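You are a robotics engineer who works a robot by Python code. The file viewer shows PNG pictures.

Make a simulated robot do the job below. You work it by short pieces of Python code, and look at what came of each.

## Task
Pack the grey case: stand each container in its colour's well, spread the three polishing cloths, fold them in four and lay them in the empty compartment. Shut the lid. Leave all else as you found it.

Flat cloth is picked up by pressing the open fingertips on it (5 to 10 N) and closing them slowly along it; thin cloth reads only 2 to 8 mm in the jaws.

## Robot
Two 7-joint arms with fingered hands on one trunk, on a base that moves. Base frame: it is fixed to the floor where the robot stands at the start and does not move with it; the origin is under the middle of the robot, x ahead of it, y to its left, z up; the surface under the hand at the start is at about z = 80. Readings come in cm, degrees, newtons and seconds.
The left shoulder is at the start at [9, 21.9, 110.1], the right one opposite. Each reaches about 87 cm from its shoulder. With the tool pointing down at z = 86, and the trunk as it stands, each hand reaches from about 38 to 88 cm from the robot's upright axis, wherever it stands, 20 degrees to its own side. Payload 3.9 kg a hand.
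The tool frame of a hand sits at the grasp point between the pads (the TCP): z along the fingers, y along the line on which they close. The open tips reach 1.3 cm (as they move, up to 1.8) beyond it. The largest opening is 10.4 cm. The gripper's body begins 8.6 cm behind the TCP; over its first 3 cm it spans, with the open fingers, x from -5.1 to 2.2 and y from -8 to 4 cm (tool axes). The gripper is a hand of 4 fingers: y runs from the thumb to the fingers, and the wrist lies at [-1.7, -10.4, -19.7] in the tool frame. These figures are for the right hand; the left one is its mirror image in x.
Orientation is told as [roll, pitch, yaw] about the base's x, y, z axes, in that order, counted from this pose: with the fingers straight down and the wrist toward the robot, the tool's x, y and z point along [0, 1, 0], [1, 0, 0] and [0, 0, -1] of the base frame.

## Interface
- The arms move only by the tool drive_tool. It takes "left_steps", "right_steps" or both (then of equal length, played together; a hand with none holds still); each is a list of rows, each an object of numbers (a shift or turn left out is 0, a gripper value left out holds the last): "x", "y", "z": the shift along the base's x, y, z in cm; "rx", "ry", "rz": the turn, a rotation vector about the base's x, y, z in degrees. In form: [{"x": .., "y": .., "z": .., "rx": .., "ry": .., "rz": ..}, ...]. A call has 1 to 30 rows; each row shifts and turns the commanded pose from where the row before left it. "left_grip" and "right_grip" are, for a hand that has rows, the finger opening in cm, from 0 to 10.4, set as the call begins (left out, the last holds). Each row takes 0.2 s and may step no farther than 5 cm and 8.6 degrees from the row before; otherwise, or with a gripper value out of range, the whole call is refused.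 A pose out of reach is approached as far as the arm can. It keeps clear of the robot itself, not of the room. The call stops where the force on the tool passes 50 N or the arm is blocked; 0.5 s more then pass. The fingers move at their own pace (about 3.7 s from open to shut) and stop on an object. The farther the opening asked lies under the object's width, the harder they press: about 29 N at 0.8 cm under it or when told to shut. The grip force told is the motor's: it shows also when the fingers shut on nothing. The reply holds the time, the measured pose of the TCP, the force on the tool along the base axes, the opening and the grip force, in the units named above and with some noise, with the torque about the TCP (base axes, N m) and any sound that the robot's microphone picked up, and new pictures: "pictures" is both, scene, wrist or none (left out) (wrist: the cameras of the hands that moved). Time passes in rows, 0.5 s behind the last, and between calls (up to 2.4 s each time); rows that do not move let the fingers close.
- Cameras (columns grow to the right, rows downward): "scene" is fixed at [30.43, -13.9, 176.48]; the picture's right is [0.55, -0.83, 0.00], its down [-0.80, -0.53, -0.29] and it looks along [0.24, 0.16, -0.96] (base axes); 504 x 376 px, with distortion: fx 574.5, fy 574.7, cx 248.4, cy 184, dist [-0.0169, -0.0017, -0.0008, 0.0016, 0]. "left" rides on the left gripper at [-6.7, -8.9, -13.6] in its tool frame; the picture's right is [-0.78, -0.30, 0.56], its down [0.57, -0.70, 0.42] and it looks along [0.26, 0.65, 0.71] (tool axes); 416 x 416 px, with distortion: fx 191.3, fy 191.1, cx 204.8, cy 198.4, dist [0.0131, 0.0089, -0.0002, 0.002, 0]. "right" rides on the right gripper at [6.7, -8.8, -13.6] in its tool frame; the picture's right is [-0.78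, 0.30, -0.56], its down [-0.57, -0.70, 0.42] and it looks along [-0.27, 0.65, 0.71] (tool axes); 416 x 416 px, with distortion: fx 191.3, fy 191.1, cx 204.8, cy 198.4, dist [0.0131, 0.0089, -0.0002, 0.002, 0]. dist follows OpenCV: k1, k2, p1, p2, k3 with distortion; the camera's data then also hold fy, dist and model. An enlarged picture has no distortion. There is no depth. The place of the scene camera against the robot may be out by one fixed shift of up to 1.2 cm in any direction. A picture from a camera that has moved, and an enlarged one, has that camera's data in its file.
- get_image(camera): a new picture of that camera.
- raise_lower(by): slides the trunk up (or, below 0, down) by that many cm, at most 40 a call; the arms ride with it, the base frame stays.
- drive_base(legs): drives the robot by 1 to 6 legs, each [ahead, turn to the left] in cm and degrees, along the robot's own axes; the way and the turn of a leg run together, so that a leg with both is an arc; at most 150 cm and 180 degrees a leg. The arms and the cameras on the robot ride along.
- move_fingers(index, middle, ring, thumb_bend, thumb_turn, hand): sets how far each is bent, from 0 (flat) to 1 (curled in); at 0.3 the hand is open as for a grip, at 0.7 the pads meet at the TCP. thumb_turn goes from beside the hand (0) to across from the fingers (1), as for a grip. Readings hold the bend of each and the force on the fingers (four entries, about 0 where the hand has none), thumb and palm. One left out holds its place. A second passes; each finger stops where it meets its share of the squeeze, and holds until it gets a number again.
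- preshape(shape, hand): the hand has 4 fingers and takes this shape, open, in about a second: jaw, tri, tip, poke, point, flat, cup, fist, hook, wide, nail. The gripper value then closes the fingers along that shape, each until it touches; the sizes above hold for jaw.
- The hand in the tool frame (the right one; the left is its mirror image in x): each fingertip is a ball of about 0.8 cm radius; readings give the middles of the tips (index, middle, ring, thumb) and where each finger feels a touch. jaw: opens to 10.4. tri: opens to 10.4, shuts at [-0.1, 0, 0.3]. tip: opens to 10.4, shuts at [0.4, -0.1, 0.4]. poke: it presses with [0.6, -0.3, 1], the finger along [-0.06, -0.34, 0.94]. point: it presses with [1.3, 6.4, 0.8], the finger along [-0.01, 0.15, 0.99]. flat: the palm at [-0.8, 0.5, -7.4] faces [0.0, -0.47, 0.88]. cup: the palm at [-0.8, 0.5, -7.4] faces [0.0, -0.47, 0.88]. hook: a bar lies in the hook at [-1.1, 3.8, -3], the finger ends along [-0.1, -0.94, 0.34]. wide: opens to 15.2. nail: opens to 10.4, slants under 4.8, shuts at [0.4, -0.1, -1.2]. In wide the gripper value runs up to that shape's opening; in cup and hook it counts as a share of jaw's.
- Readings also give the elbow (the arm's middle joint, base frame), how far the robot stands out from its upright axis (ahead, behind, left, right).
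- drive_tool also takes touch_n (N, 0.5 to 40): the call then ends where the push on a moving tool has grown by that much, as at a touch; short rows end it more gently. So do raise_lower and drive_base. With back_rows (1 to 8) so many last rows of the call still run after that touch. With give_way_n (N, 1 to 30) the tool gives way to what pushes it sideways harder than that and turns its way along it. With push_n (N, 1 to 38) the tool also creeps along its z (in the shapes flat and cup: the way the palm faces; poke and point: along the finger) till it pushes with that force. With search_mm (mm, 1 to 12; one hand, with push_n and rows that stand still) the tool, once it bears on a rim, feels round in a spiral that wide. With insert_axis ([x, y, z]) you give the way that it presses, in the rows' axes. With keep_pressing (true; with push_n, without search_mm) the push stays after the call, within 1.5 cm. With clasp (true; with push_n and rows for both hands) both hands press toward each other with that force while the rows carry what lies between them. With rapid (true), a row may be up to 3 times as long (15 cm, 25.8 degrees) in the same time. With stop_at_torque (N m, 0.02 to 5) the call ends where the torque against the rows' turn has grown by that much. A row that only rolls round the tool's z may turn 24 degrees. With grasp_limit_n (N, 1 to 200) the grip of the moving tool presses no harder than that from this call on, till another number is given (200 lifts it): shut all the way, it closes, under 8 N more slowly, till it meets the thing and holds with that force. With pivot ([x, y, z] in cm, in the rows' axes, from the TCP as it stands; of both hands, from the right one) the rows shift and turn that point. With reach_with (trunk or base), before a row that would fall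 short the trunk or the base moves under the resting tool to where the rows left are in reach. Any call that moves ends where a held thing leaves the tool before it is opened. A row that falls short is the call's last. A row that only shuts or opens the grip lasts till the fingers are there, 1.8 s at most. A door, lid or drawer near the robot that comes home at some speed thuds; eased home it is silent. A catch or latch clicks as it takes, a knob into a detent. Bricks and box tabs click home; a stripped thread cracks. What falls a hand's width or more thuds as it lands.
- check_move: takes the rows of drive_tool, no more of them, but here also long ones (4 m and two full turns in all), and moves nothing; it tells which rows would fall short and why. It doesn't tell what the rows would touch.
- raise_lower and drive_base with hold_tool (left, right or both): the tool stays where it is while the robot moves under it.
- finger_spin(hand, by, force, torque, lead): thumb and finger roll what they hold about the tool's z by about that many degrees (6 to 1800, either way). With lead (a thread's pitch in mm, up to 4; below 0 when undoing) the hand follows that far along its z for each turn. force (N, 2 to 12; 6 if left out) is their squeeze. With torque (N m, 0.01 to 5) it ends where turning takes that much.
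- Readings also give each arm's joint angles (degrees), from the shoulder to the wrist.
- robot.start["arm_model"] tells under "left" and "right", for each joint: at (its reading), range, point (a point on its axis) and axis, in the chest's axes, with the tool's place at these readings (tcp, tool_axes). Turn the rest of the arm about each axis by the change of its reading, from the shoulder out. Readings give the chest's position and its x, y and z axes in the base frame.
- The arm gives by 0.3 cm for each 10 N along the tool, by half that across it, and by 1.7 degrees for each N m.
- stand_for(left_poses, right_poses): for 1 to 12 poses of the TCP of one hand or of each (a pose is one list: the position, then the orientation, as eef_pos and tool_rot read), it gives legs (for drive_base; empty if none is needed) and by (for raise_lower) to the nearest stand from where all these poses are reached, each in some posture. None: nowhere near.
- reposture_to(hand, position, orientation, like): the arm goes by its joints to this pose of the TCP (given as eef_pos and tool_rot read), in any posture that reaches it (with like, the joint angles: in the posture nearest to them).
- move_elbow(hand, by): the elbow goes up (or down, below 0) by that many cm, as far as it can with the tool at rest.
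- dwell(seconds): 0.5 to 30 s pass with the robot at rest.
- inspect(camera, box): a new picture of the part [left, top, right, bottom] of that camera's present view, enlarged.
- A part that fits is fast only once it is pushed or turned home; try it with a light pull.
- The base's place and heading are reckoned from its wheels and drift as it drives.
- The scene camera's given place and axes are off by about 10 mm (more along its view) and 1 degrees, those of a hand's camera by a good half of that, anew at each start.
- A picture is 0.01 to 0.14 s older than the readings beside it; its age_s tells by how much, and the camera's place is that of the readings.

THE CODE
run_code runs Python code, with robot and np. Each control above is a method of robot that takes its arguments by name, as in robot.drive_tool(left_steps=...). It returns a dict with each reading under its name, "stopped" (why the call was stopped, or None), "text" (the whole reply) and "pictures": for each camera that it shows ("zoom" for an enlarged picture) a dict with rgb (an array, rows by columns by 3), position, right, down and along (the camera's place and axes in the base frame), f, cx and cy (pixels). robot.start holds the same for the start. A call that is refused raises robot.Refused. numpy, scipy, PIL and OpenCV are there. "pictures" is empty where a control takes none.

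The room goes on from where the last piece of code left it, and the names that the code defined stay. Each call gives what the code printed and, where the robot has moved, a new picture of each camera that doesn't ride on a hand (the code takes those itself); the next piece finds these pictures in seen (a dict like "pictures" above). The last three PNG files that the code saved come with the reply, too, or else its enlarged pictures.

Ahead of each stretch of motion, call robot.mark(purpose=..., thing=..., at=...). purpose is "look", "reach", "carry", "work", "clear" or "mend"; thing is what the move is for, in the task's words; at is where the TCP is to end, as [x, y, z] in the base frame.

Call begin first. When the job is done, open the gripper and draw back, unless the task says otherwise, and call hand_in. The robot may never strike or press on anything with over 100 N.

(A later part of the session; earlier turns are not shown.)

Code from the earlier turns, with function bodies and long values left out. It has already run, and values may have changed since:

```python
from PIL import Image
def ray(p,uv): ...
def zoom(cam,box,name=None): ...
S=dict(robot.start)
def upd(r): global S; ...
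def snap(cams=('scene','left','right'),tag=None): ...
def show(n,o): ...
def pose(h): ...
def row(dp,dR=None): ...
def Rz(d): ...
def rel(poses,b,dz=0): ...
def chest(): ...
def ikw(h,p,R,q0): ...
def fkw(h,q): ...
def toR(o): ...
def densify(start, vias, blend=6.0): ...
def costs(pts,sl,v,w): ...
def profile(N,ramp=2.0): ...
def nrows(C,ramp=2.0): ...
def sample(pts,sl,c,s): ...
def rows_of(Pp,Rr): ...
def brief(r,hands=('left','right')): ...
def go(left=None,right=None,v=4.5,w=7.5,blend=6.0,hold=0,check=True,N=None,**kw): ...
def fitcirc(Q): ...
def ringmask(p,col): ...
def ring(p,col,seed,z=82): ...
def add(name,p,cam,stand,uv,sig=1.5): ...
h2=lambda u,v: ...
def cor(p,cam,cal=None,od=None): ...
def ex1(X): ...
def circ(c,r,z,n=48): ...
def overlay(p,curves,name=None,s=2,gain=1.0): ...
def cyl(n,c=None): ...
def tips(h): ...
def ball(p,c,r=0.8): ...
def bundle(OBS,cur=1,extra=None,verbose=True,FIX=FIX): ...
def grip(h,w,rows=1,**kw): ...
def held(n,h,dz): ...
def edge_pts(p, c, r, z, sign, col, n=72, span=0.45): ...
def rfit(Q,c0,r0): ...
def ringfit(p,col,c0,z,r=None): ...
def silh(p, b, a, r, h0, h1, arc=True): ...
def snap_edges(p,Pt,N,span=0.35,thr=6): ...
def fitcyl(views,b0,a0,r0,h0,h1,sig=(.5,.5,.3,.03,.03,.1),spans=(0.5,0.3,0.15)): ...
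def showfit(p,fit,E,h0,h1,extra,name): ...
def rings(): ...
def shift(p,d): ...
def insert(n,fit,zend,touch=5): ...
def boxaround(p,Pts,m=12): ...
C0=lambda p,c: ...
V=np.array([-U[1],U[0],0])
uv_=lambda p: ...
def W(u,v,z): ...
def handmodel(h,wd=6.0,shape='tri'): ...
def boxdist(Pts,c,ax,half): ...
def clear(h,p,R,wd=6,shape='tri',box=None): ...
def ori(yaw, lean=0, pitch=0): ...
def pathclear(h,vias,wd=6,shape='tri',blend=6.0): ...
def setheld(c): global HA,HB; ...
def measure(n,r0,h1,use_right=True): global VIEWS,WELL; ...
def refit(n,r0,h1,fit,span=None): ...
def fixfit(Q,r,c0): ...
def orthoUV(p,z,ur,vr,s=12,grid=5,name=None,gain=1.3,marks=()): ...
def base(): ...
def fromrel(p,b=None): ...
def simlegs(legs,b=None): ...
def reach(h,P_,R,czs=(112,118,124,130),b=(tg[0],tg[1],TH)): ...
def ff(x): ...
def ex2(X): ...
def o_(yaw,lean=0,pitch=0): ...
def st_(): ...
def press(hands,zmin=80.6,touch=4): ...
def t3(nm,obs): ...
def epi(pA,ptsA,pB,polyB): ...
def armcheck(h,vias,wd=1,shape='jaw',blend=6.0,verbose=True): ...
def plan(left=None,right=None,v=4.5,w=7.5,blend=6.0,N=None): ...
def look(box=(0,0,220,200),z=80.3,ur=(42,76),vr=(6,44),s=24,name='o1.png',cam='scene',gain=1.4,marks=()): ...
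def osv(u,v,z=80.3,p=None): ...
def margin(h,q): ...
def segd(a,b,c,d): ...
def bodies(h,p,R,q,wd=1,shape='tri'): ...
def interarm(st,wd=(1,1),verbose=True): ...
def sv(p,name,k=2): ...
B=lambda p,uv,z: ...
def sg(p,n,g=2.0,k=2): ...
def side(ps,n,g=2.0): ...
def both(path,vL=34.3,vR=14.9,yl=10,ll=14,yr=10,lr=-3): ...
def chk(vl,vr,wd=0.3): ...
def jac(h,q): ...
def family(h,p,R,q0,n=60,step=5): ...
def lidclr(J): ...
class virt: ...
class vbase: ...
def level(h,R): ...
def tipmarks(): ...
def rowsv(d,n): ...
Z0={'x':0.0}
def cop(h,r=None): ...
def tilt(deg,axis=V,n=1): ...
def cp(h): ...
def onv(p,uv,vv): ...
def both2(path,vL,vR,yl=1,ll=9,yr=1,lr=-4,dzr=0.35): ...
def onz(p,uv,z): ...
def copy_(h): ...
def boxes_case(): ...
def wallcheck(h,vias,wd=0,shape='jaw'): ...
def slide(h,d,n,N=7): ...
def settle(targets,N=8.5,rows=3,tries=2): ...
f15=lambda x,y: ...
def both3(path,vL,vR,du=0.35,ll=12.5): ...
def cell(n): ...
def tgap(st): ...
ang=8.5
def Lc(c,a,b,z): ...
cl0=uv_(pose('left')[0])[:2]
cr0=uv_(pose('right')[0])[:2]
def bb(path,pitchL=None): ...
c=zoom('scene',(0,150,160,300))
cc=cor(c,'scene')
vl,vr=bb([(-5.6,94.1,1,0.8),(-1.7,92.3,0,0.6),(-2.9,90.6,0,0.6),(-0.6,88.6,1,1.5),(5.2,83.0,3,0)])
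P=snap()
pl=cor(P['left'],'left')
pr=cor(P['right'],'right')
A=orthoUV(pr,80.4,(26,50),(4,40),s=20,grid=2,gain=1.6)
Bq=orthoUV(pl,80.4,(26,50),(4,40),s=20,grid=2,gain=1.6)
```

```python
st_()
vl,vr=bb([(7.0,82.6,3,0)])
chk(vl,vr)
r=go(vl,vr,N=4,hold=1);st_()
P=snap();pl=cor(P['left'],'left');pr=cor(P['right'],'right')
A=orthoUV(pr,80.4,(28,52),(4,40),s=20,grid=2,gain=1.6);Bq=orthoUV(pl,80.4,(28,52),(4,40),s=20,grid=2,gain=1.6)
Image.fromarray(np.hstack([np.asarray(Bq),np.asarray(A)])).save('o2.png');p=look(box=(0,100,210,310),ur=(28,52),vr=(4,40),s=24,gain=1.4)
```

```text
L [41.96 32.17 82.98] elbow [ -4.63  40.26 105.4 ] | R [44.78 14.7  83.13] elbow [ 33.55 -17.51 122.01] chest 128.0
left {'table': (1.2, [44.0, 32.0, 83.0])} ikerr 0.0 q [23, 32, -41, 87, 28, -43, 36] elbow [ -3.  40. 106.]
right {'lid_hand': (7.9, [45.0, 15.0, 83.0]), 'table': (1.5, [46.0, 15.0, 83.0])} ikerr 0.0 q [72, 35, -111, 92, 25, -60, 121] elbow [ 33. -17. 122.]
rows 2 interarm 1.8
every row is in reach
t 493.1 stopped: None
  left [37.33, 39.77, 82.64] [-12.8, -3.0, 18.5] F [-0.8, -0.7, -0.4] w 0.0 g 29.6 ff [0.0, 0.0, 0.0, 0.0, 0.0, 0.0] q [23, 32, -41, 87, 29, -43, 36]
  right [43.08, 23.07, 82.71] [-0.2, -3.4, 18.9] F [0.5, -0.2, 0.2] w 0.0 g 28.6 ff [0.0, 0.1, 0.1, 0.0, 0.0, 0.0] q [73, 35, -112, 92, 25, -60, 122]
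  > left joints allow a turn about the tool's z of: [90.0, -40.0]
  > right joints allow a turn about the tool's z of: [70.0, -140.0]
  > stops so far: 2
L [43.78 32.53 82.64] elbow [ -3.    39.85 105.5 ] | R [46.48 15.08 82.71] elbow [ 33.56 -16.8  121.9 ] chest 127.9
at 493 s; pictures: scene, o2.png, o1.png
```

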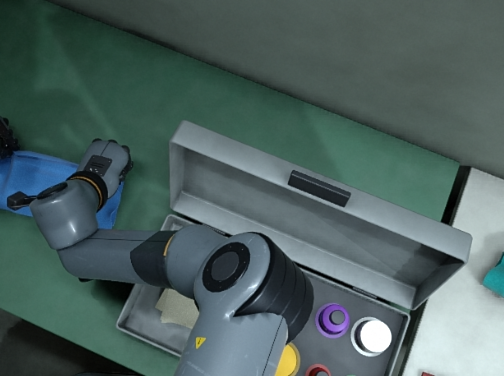

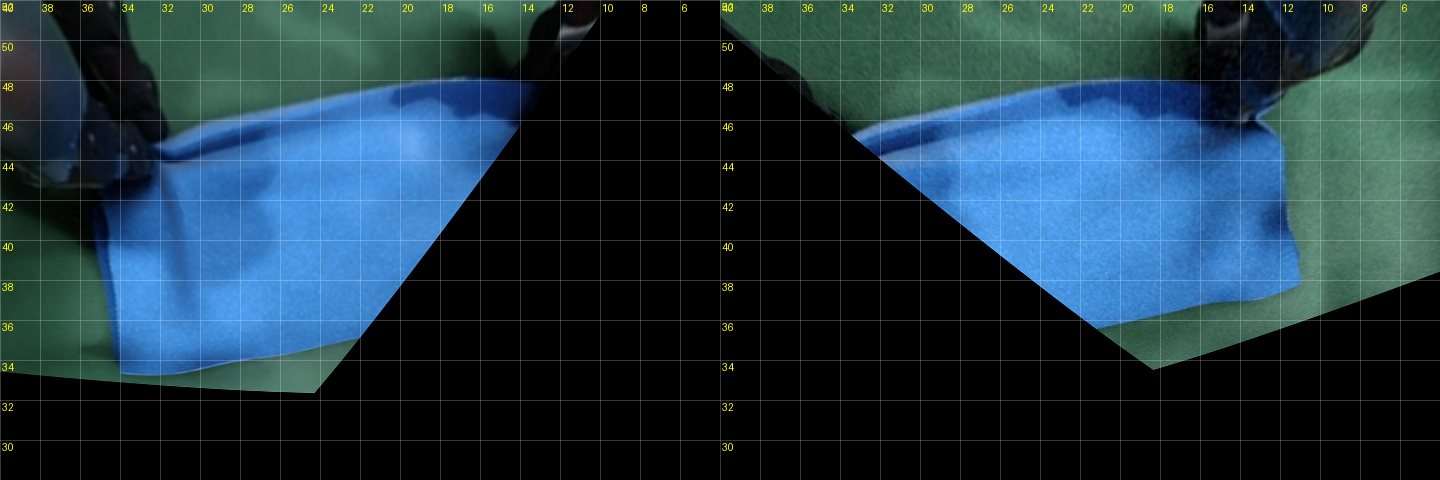

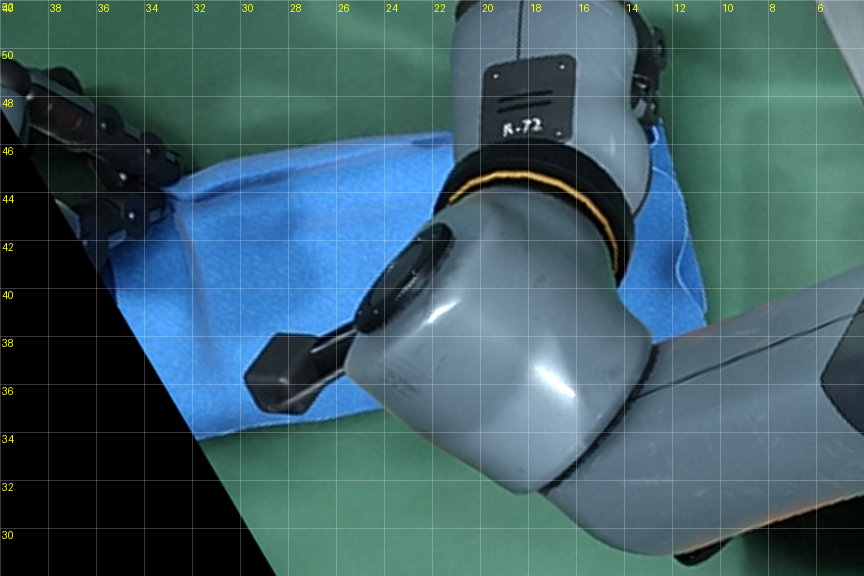

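```python
robot.mark(purpose='clear',thing='blue cloth',at=W(46,24,84.6).round(1).tolist())
vl,vr=bb([(8.2,84.5,3,0)])
chk(vl,vr,4.5)
r=go(vl,vr,N=7,hold=1,left_grip=4.5,right_grip=4.5);st_()
P=snap();pl=cor(P['left'],'left');pr=cor(P['right'],'right')
A=orthoUV(pr,80.4,(28,52),(4,40),s=20,grid=2,gain=1.6);Bq=orthoUV(pl,80.4,(28,52),(4,40),s=20,grid=2,gain=1.6)
Image.fromarray(np.hstack([np.asarray(Bq),np.asarray(A)])).save('o2.png');p=look(box=(0,100,210,310),ur=(28,52),vr=(4,40),s=24,gain=1.4)
side([P['left'],P['right']],'a.png',1.7)
```

```text
left {'table': (1.3, [44.0, 33.0, 83.0])} ikerr 0.0 q [25, 32, -41, 87, 30, -46, 36] elbow [ -2.  40. 106.]
right {'table': (1.3, [46.0, 15.0, 83.0])} ikerr 0.0 q [74, 36, -111, 93, 28, -60, 119] elbow [ 34. -17. 123.]
rows 2 interarm 1.9
every row is in reach
t 494.8 stopped: None
  left [38.42, 40.12, 84.47] [-12.3, -2.8, 19.0] F [-0.7, -0.3, -0.8] w 4.56 g 0.0 ff [0.1, 0.0, 0.0, 0.1, 0.1, 0.1] q [25, 32, -41, 87, 29, -46, 36]
  right [44.33, 23.44, 84.56] [-0.3, -2.9, 18.9] F [-0.2, -0.5, -0.4] w 4.45 g 0.0 ff [0.1, 0.0, 0.0, 0.1, 0.0, 0.0] q [74, 36, -110, 93, 28, -60, 119]
  > left joints allow a turn about the tool's z of: [80.0, -40.0]
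  > right joints allow a turn about the tool's z of: [70.0, -140.0]
  > stops so far: 2
L [44.92 32.68 84.47] elbow [ -1.95  40.07 106.01] | R [47.78 15.22 84.56] elbow [ 33.79 -17.06 123.1 ] chest 127.9
at 495 s; pictures: scene, o2.png, o1.png, a.png
```

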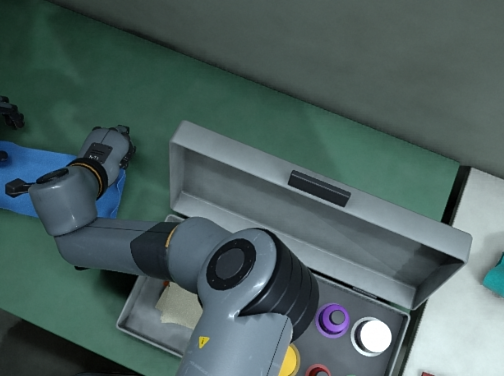

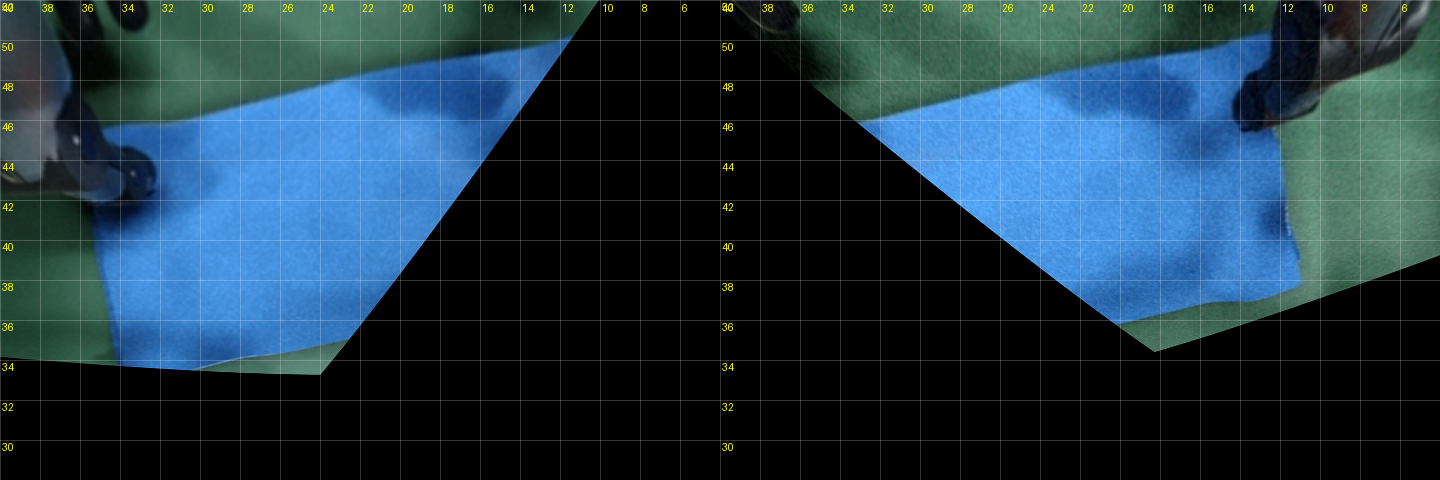

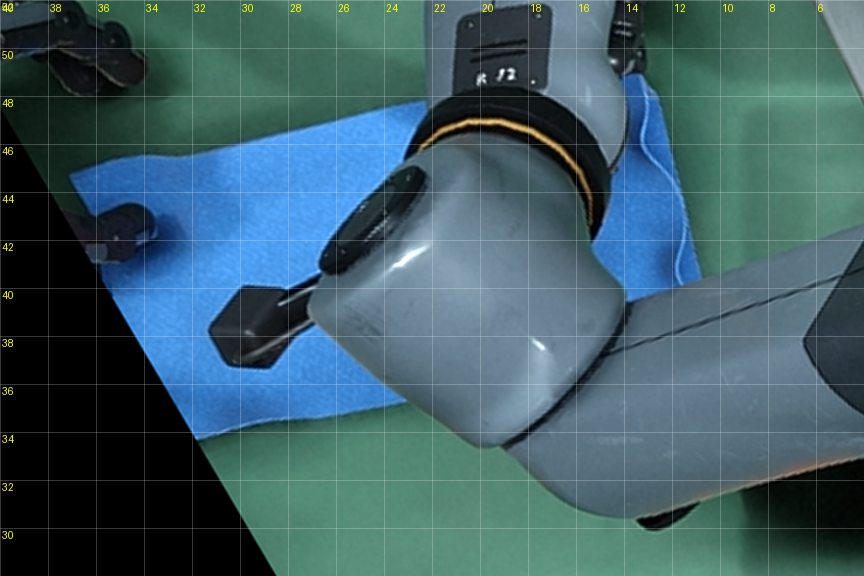

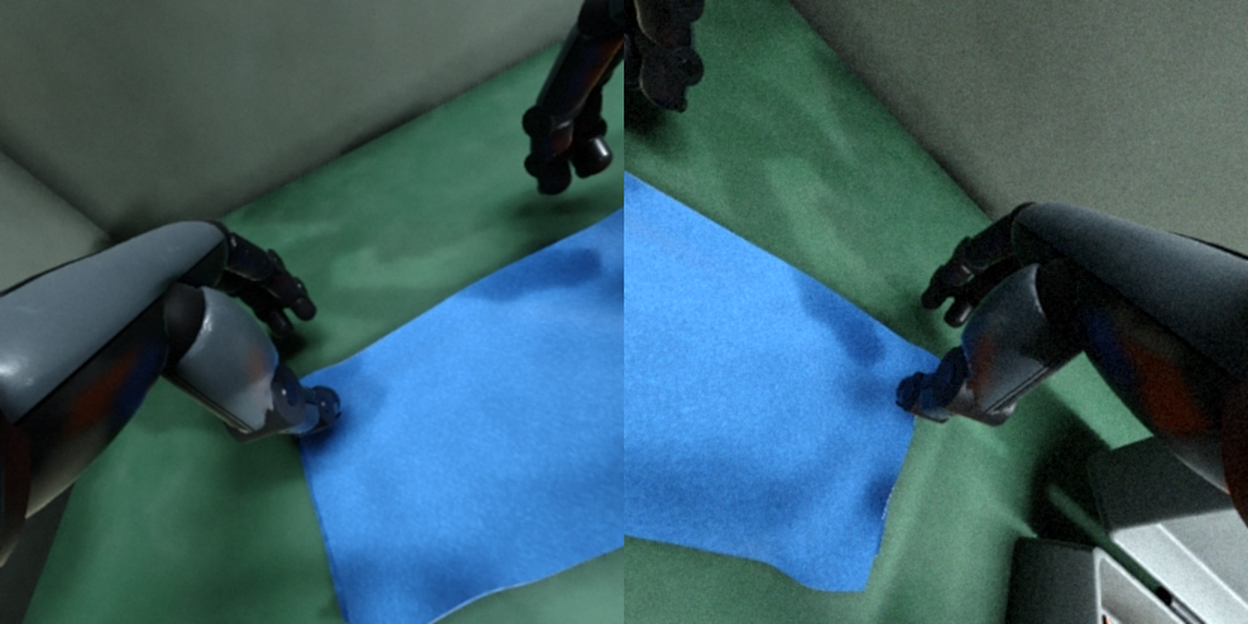

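```python
RB=o_(-79.7,0.8,0.6)
vl=[(W(44.5,31.5,88),o_(-10,10,2),2),(W(43,26,88),o_(-60,3,1),3),(W(42.3,23.5,84.5),RB)]
vr=[(W(43,11,91.5),o_(20,0,1),3),(W(33,-12,93.2),o_(52,0,0),5),(W(30,-40,95),o_(45,0,0))]
chk(vl,vr,4);wallcheck('right',vr,4.5)
```

```text
left {'side_elbow': (7.8, [44.0, 30.0, 88.0]), 'table': (3.1, [45.0, 33.0, 84.0])} ikerr 0.02 q [48, 28, -52, 69, 90, -68, -67] elbow [  8.  39. 113.]
right {'lid_hand': (2.7, [40.0, 5.0, 92.0]), 'case': (5.0, [39.0, 3.0, 92.0]), 'table': (3.2, [48.0, 15.0, 85.0])} ikerr 0.02 q [69, 141, -135, 117, -8, 28, 63] elbow [  0. -44. 140.]
rows 21 interarm 1.7
every row is in reach
{'left': (5.0, [39.9, 3.9, 92.0]), 'front': (8.5, [32.4, -17.8, 93.6]), 'rear': (5.1, [39.9, 3.9, 92.0]), 'div': (6.6, [32.6, -16.3, 93.5]), 'cont': (3.7, [32.4, -17.8, 93.6])}
at 495 s; pictures: scene
```

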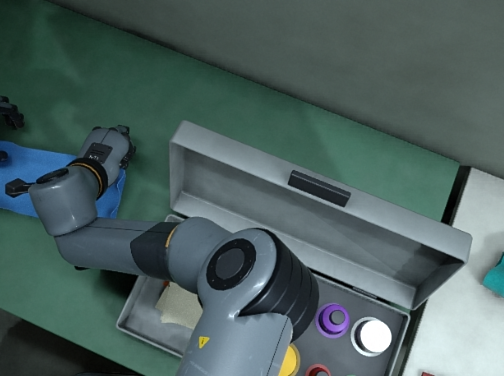

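```python
vr=[(W(40,12.5,91.5),o_(22,0,1),3),(W(33.5,-2,92.8),o_(42,0,0),5),(W(32.5,-17,93.5),o_(54,0,0),5),(W(30,-40,95),o_(45,0,0))]
chk(vl,vr,4)
robot.mark(purpose='reach',thing='blue cloth',at=W(42.4,23.5,82).round(1).tolist())
r=go(vl,vr,left_grip=3.7);st_()
pl=cor(robot.get_image(camera='left')['pictures']['left'],'left')
orthoUV(pl,80.6,(28,54),(4,40),s=24,grid=2,gain=1.6,name='o2.png',marks=[t for t in tips('left') if t[2]<86])
p=look(box=(0,100,210,310),z=80.6,ur=(28,54),vr=(4,40),s=24,gain=1.4)
```

```text
left {'side_elbow': (7.8, [44.0, 30.0, 88.0]), 'table': (3.1, [45.0, 33.0, 84.0])} ikerr 0.02 q [48, 28, -52, 69, 90, -68, -67] elbow [  8.  39. 113.]
right {'lid_hand': (6.0, [38.0, 7.0, 92.0]), 'case': (5.2, [36.0, 3.0, 92.0]), 'table': (3.2, [48.0, 15.0, 85.0])} ikerr 0.03 q [65, 140, -133, 120, -3, 26, 59] elbow [  1. -44. 140.]
rows 16 interarm 1.7
every row is in reach
t 498.5 stopped: None
  left [37.52, 30.56, 84.47] [-0.9, -0.9, -69.8] F [-0.5, -0.5, -0.4] w 3.65 g 0.1 ff [0.0, 0.1, 0.0, 0.0, 0.0, 0.1] q [48, 28, -52, 68, 90, -68, -68]
  right [36.61, -34.06, 95.01] [0.0, -0.1, 55.0] F [0.1, -0.1, -0.2] w 4.45 g 0.2 ff [0.1, 0.1, 0.1, 0.0, 0.0, 0.0] q [55, 138, -126, 120, 10, 28, 49]
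  > left joints allow a turn about the tool's z of: [30.0, -190.0]
  > right joints allow a turn about the tool's z of: [20.0, -360.0]
  > stops so far: 2
L [42.34 23.43 84.47] elbow [  8.52  38.91 112.6 ] | R [ 30.   -40.    95.01] elbow [  2.56 -43.86 141.91] chest 127.9
at 498 s; pictures: scene, o2.png, o1.png
```

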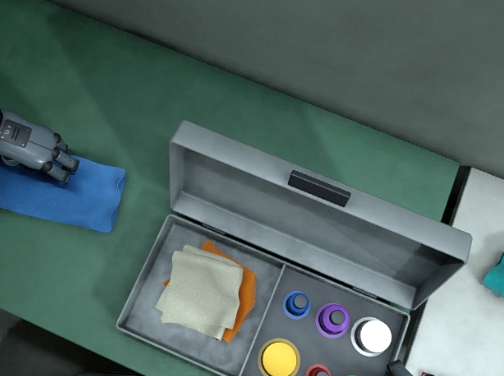

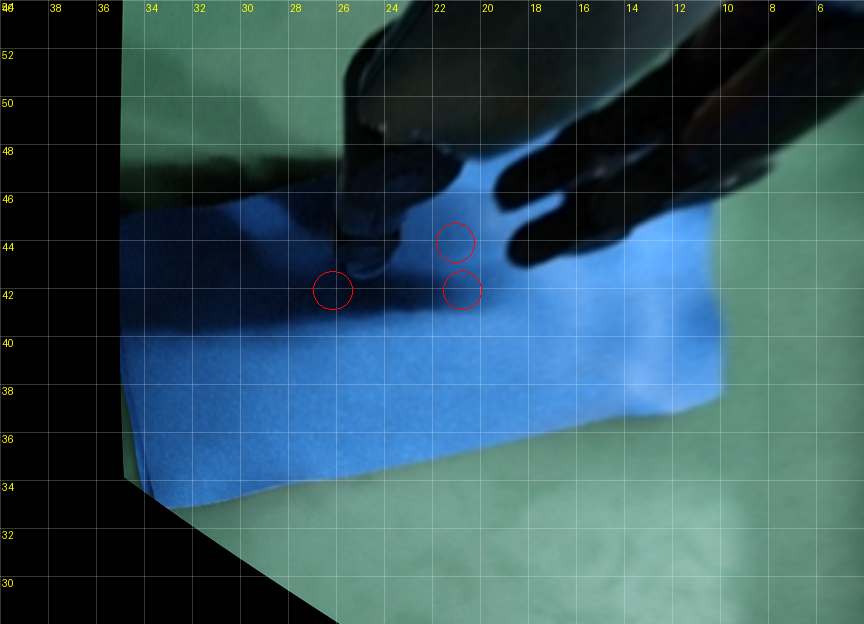

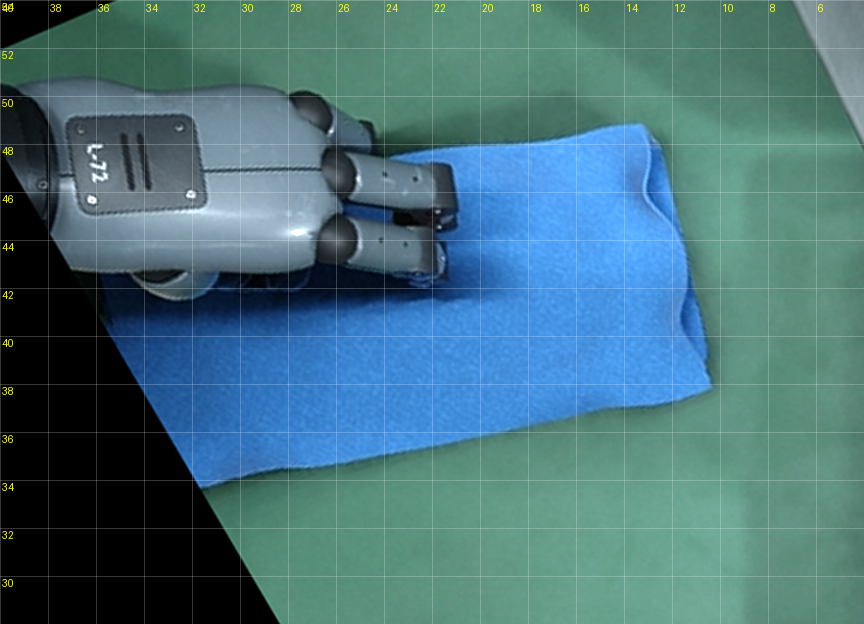

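```python
robot.mark(purpose='work',thing='blue cloth',at=W(42.1,23.4,81.6).round(1).tolist())
RB=o_(-79,0.8,0.6)
r=settle({'left':(W(42.1,23.4,82.1),RB)},N=9.5)
print(S['left_fingertips'])
b0=zoom('left',(280,296,400,416));s0=zoom('scene',(85,155,145,240))
pl0=robot.get_image(camera='left')['pictures']['left'];sg(pl0,'a.png',1.8)
```

```text
stopped None
{'left': ([9.9, 0.2], -0.03, [-0.5, -0.5, -68.7], [42.14, 23.32, 81.49])}
[[-0.9, 2.58, 0.41], [1.11, 2.63, 0.42], [3.09, -0.65, -5.47], [0.02, -2.84, 0.29]]
at 500 s; pictures: scene, a.png
```

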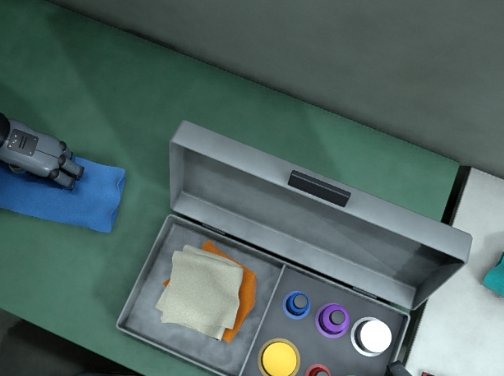

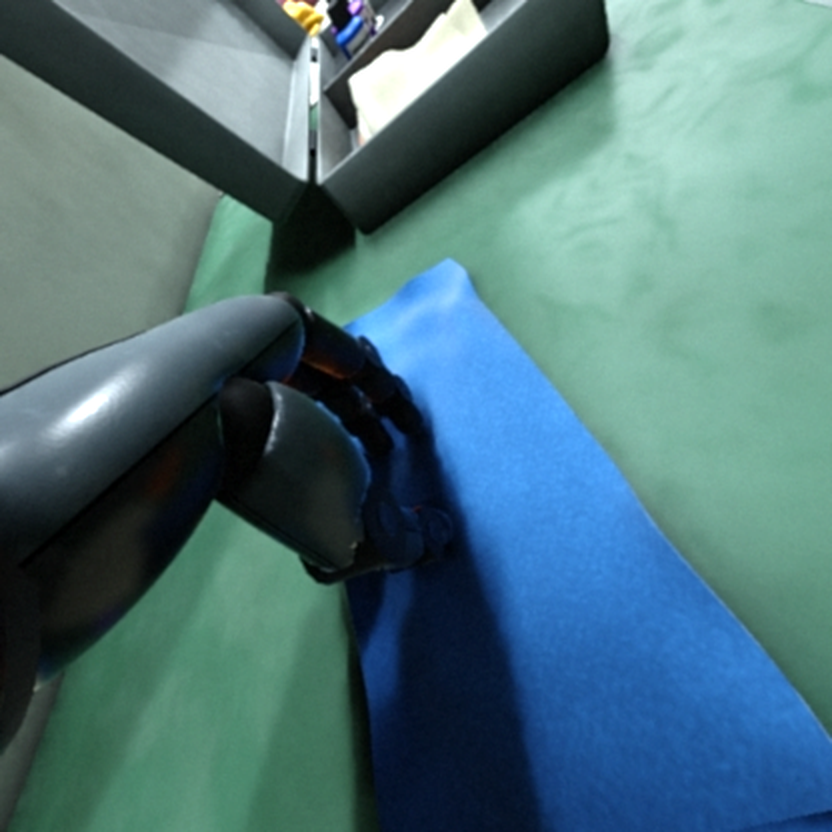

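```python
r=upd(robot.drive_tool(left_steps=[Z0]*8,left_grip=0,push_n=9.5));brief(r,['left']);print(S['left_fingertips'])
pl1=robot.get_image(camera='left')['pictures']['left'];side([pl0,pl1],'a.png',1.9)
s1=zoom('scene',(85,155,145,240));side([s0,s1],'b.png',1.5)
p=look(box=(0,100,210,310),z=80.6,ur=(28,54),vr=(4,40),s=24,gain=1.4)
```

```text
t 503.5 stopped: None
  left [37.37, 30.4, 81.52] [-0.5, -0.4, -68.7] F [-0.7, 1.0, 10.1] w 0.0 g 29.1 ff [0.0, 0.0, 0.1, 0.1, 0.0, 0.0] q [47, 25, -52, 64, 89, -65, -70]
  > left joints allow a turn about the tool's z of: [20.0, -170.0]
  > stops so far: 2
[[-0.63, 0.25, 0.37], [1.06, 0.52, 0.43], [3.07, -0.46, -6.48], [0.22, -1.18, 0.4]]
at 505 s; pictures: scene, a.png, b.png, o1.png
```

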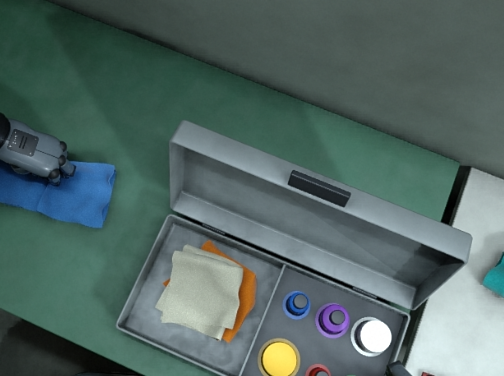

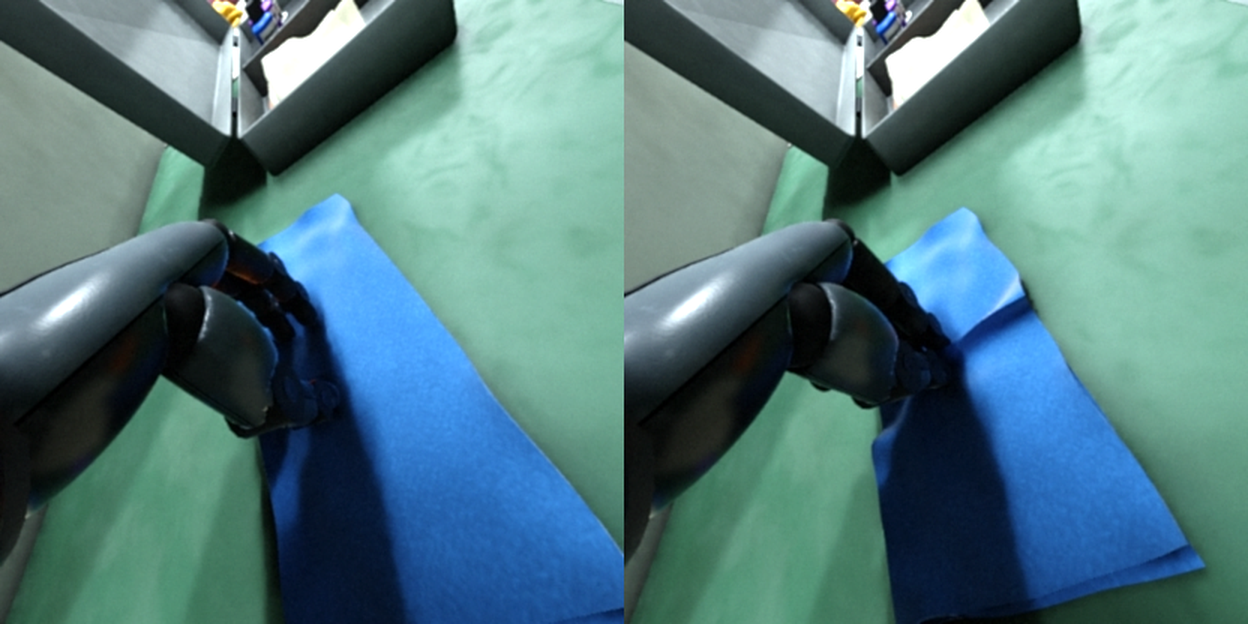

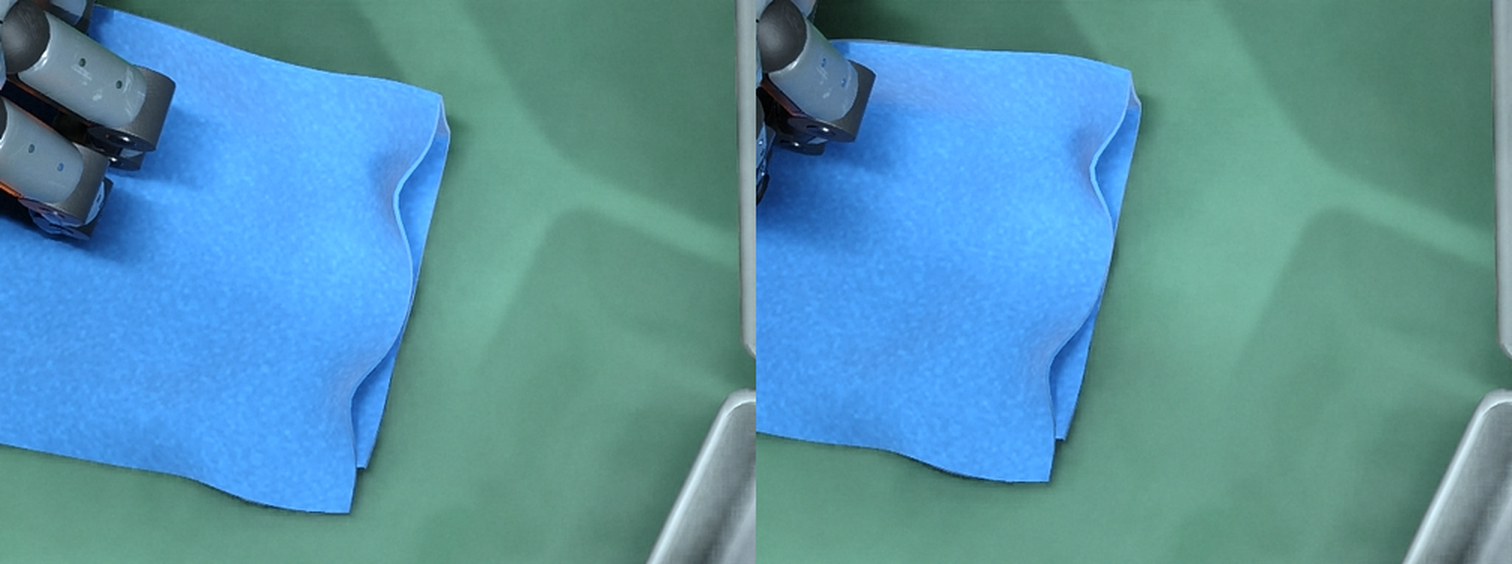

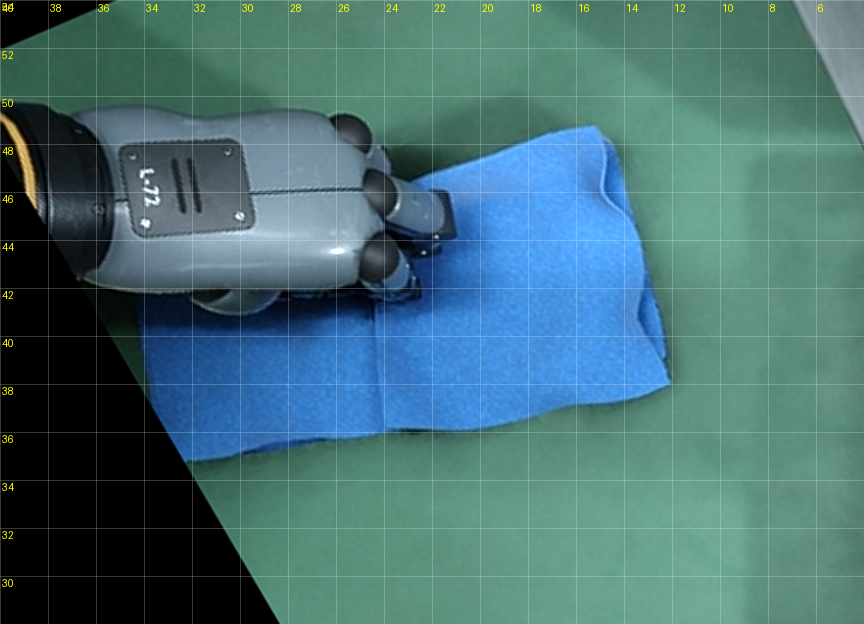

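```python
u0,v0,z0=uv_(pose('left')[0])
robot.mark(purpose='work',thing='blue cloth',at=W(u0,v0,96).round(1).tolist())
r=go(left=[(W(u0,v0,89.5),o_(-79,0,0))],v=1.5,hold=1)
pl=robot.get_image(camera='left')['pictures']['left'];sg(pl,'a.png',2.0)
z=zoom('scene',(0,120,140,250));sg(z,'b.png',1.6)
```

```text
t 507.2 stopped: None
  left [37.23, 30.43, 88.98] [-0.3, -0.4, -68.8] F [-0.9, -0.2, -0.7] w 0.0 g 29.1 ff [0.0, 0.0, 0.1, 0.1, 0.0, 0.1] q [48, 32, -49, 78, 89, -70, -61]
  > left joints allow a turn about the tool's z of: [60.0, -190.0]
  > stops so far: 2
at 507 s; pictures: scene, a.png, b.png
```

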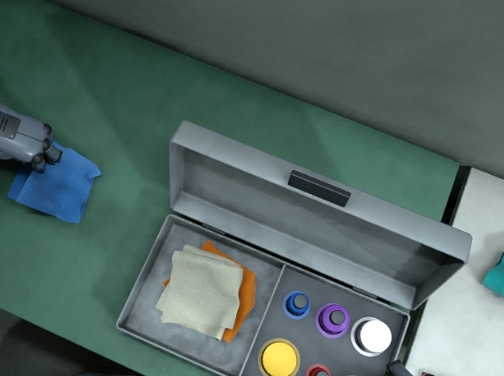

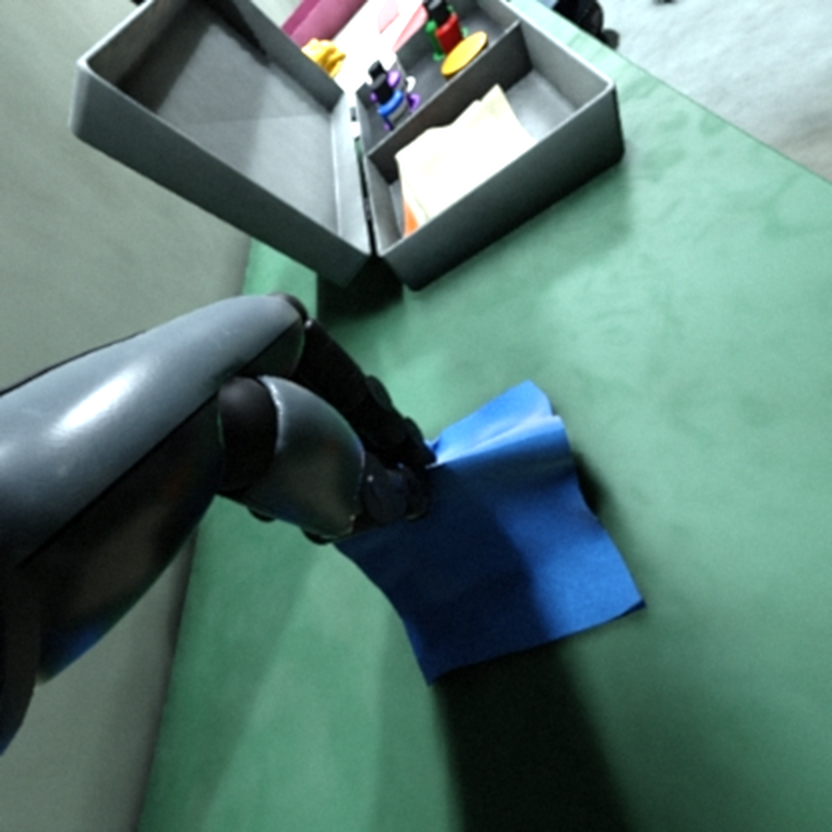

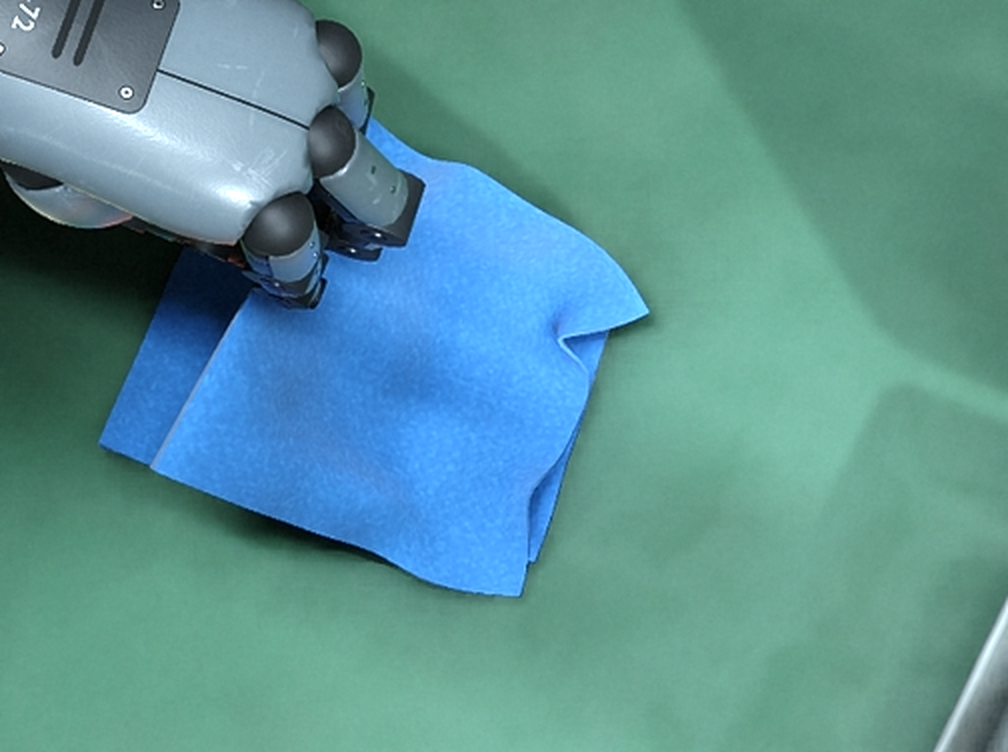

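```python
vl=[(W(u0,v0,96.5),o_(-80,0,0),2),(W(36.5,13,97.5),o_(-90,0,0))]
chk(vl,None,0.3)
robot.mark(purpose='carry',thing='blue cloth',at=W(35,-12.4,86.5).round(1).tolist())
r=go(left=vl,v=1.8,hold=2);st_()
pl=robot.get_image(camera='left')['pictures']['left']
z=zoom('left',(170,190,330,350));sg(z,'a.png',2.6)
z=zoom('scene',(20,160,140,280));sg(z,'b.png',1.5)
z=zoom('right',(60,0,200,120));sg(z,'c.png',1.7)
```

```text
left {'table': (7.7, [42.0, 23.0, 89.0])} ikerr 0.02 q [50, 34, -50, 100, 88, -75, -47] elbow [  8.  42. 115.]
rows 6 interarm 44.1
every row is in reach
t 510.2 stopped: None
  left [33.65, 19.34, 97.5] [0.0, 0.2, -80.0] F [-0.6, -0.2, -0.7] w 0.0 g 29.2 ff [0.0, 0.0, 0.1, 0.1, 0.0, 0.0] q [50, 34, -51, 100, 88, -76, -47]
  > left joints allow a turn about the tool's z of: [140.0, -140.0]
  > stops so far: 2
L [36.54 13.08 97.5 ] elbow [  7.95  41.36 114.69] | R [ 30.01 -39.97  95.03] elbow [  2.58 -43.86 142.01] chest 128.0
at 511 s; pictures: scene, a.png, b.png, c.png
```

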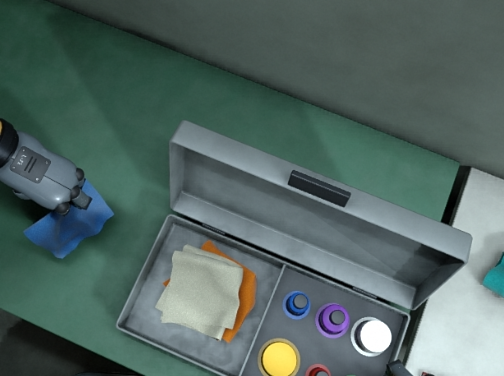

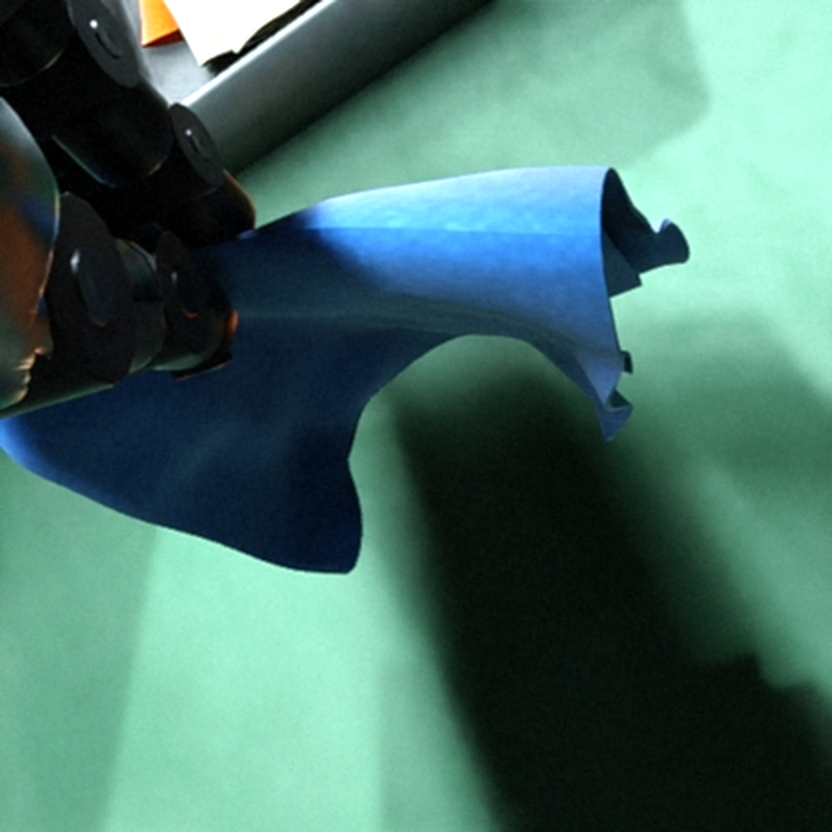

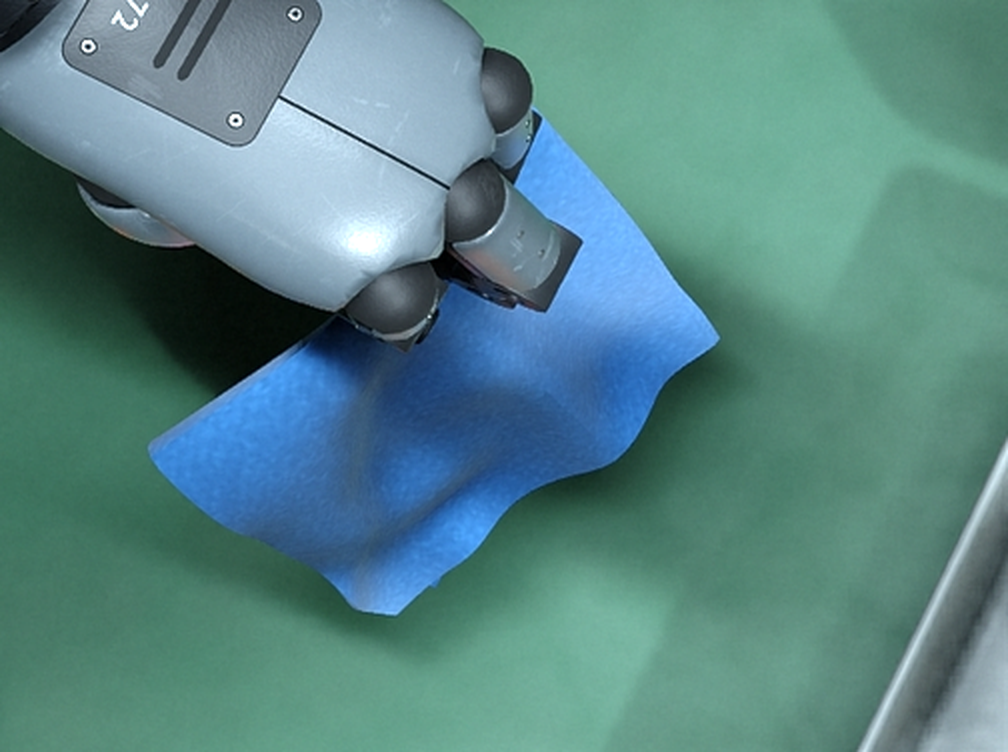

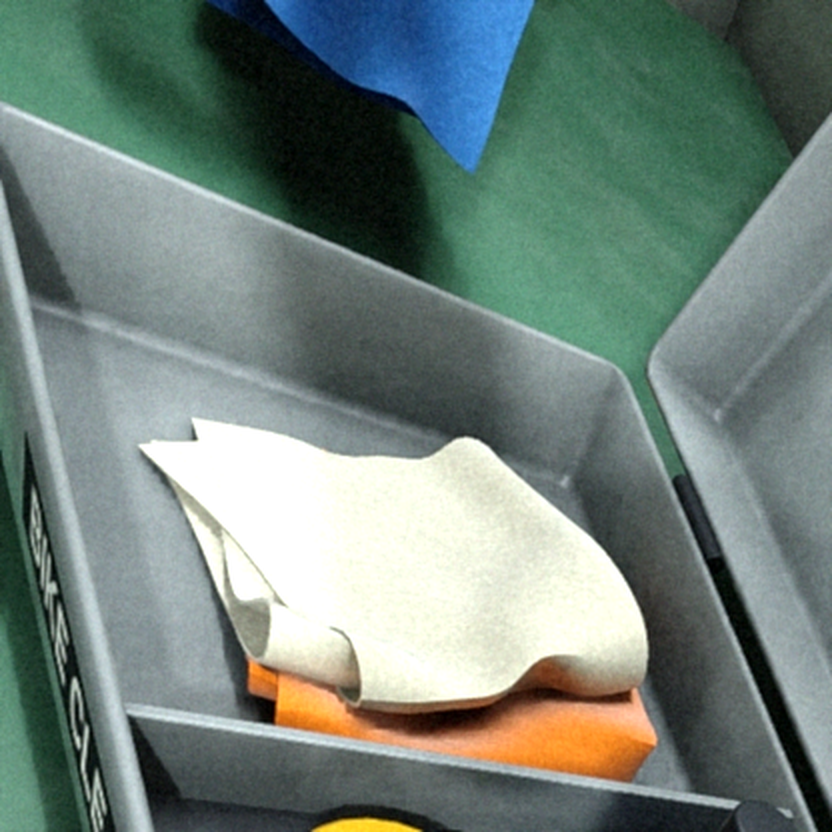

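```python
cr=cor(z,'right')
cl=cor(zoom('left',(170,190,330,350)),'left');cs=cor(zoom('scene',(20,160,140,280)),'scene')
t3('spine near',[(cl,h2(608,170)),(cs,h2(150,450))]);t3('corner R',[(cl,h2(688,260)),(cs,h2(398,613))]);t3('far bottom',[(cr,h2(473,172)),(cs,h2(719,340))])
print('far L',[onz(cl,h2(352,573),zz) for zz in (84,85,86,87)],'corner L',[onz(cl,h2(610,440),zz) for zz in (84,85,86,87)])
cs2=cor(zoom('scene',(105,195,295,376)),'scene')
def onv(p,uv,vv):
    d=ray(p,uv)[0];o=np.array(p['position']);t=(vv-o@V)/(d@V);return uv_(o+d*t).round(1).tolist()
print('white spine top',onv(cr,h2(350,630),-13),onv(cr,h2(560,655),-13),onv(cr,h2(640,620),-11),'far-left tube',onv(cr,h2(465,438),-1.2))
```

```text
spine near [30.61 16.24 98.15] [0.71 0.71]
corner R [30.22 13.79 86.  ] [0.38 0.38]
far bottom [40.04  9.83 85.35] [0.22 0.22]
far L [[41.4, 15.9, 84.0], [40.9, 16.1, 85.0], [40.5, 16.3, 86.0], [40.1, 16.6, 87.0]] corner L [[33.8, 15.9, 84.0], [33.6, 16.1, 85.0], [33.5, 16.4, 86.0], [33.3, 16.6, 87.0]]
white spine top [31.1, -13.0, 83.3] [37.2, -13.0, 84.2] [40.5, -11.0, 84.7] far-left tube [37.7, -1.2, 82.5]
at 511 s; pictures: 1103_zoom.png, 1104_zoom.png, 1105_zoom.png
```

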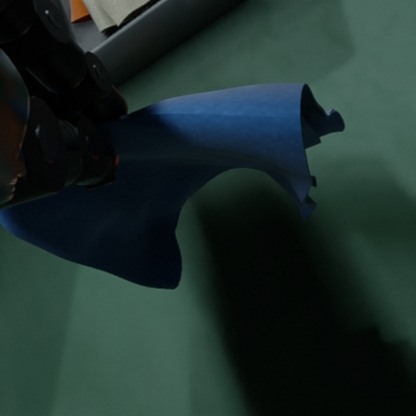

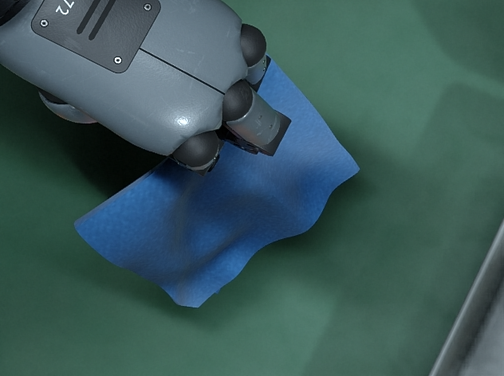

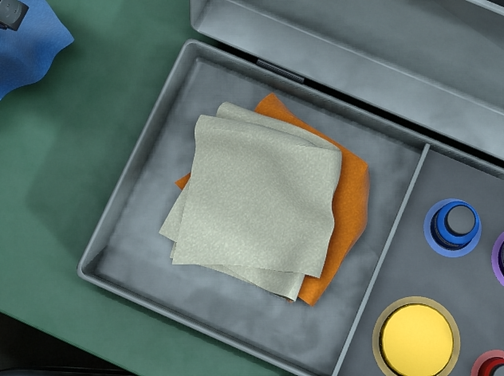

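```python
Y=-70
vl=[(W(33.5,8,94.6),o_(Y-2,0,0),3),(W(33.4,1,94.2),o_(Y,0,0),3),(W(33.4,-4.5,92.3),o_(Y,0,-1),3),(W(33.4,-10.2,88.8),o_(Y,0,-3),3),(W(33.4,-12.6,86.4),o_(Y,0,-4))]
chk(vl,None,0.3);wallcheck('left',vl,0.3,'tri');wallcheck('left',vl,6,'tri')
r=go(left=vl,v=2.4)
pl=robot.get_image(camera='left')['pictures']['left'];sg(pl,'a.png',1.6)
z=zoom('right',(70,20,220,150));sg(z,'b.png',1.6)
look(box=(105,195,295,376),z=83,ur=(23,46),vr=(-20,3),s=34)
```

```text
left {'lid_hand': (7.2, [33.0, -13.0, 86.0]), 'case': (-0.8, [33.0, -13.0, 86.0]), 'table': (5.1, [33.0, -13.0, 86.0])} ikerr 0.03 q [48, -1, -75, 82, 47, -57, -3] elbow [ 11.  25. 109.]
rows 10 interarm 18.2
every row is in reach
{'left': (6.5, [33.4, -2.7, 92.9]), 'front': (6.9, [33.4, -12.6, 86.4]), 'rear': (7.4, [33.4, -12.6, 86.4]), 'div': (2.9, [33.4, -12.6, 86.4]), 'cont': (2.9, [33.4, -12.6, 86.4])}
{'left': (5.4, [33.4, -5.4, 91.6]), 'front': (6.4, [33.4, -12.6, 86.4]), 'rear': (6.8, [33.4, -12.6, 86.4]), 'div': (1.2, [33.4, -12.6, 86.4]), 'cont': (1.6, [33.4, -12.6, 86.4])}
t 514.2 stopped: None
  left [35.12, -6.54, 86.36] [-0.2, 4.1, -59.6] F [-0.5, -0.2, -1.0] w 0.0 g 28.8 ff [0.0, 0.0, 0.0, 0.0, 0.0, 0.0] q [49, 0, -76, 82, 47, -57, -2]
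  > left joints allow a turn about the tool's z of: [40.0, -50.0]
  > stops so far: 2
at 514 s; pictures: scene, a.png, b.png, o1.png
```

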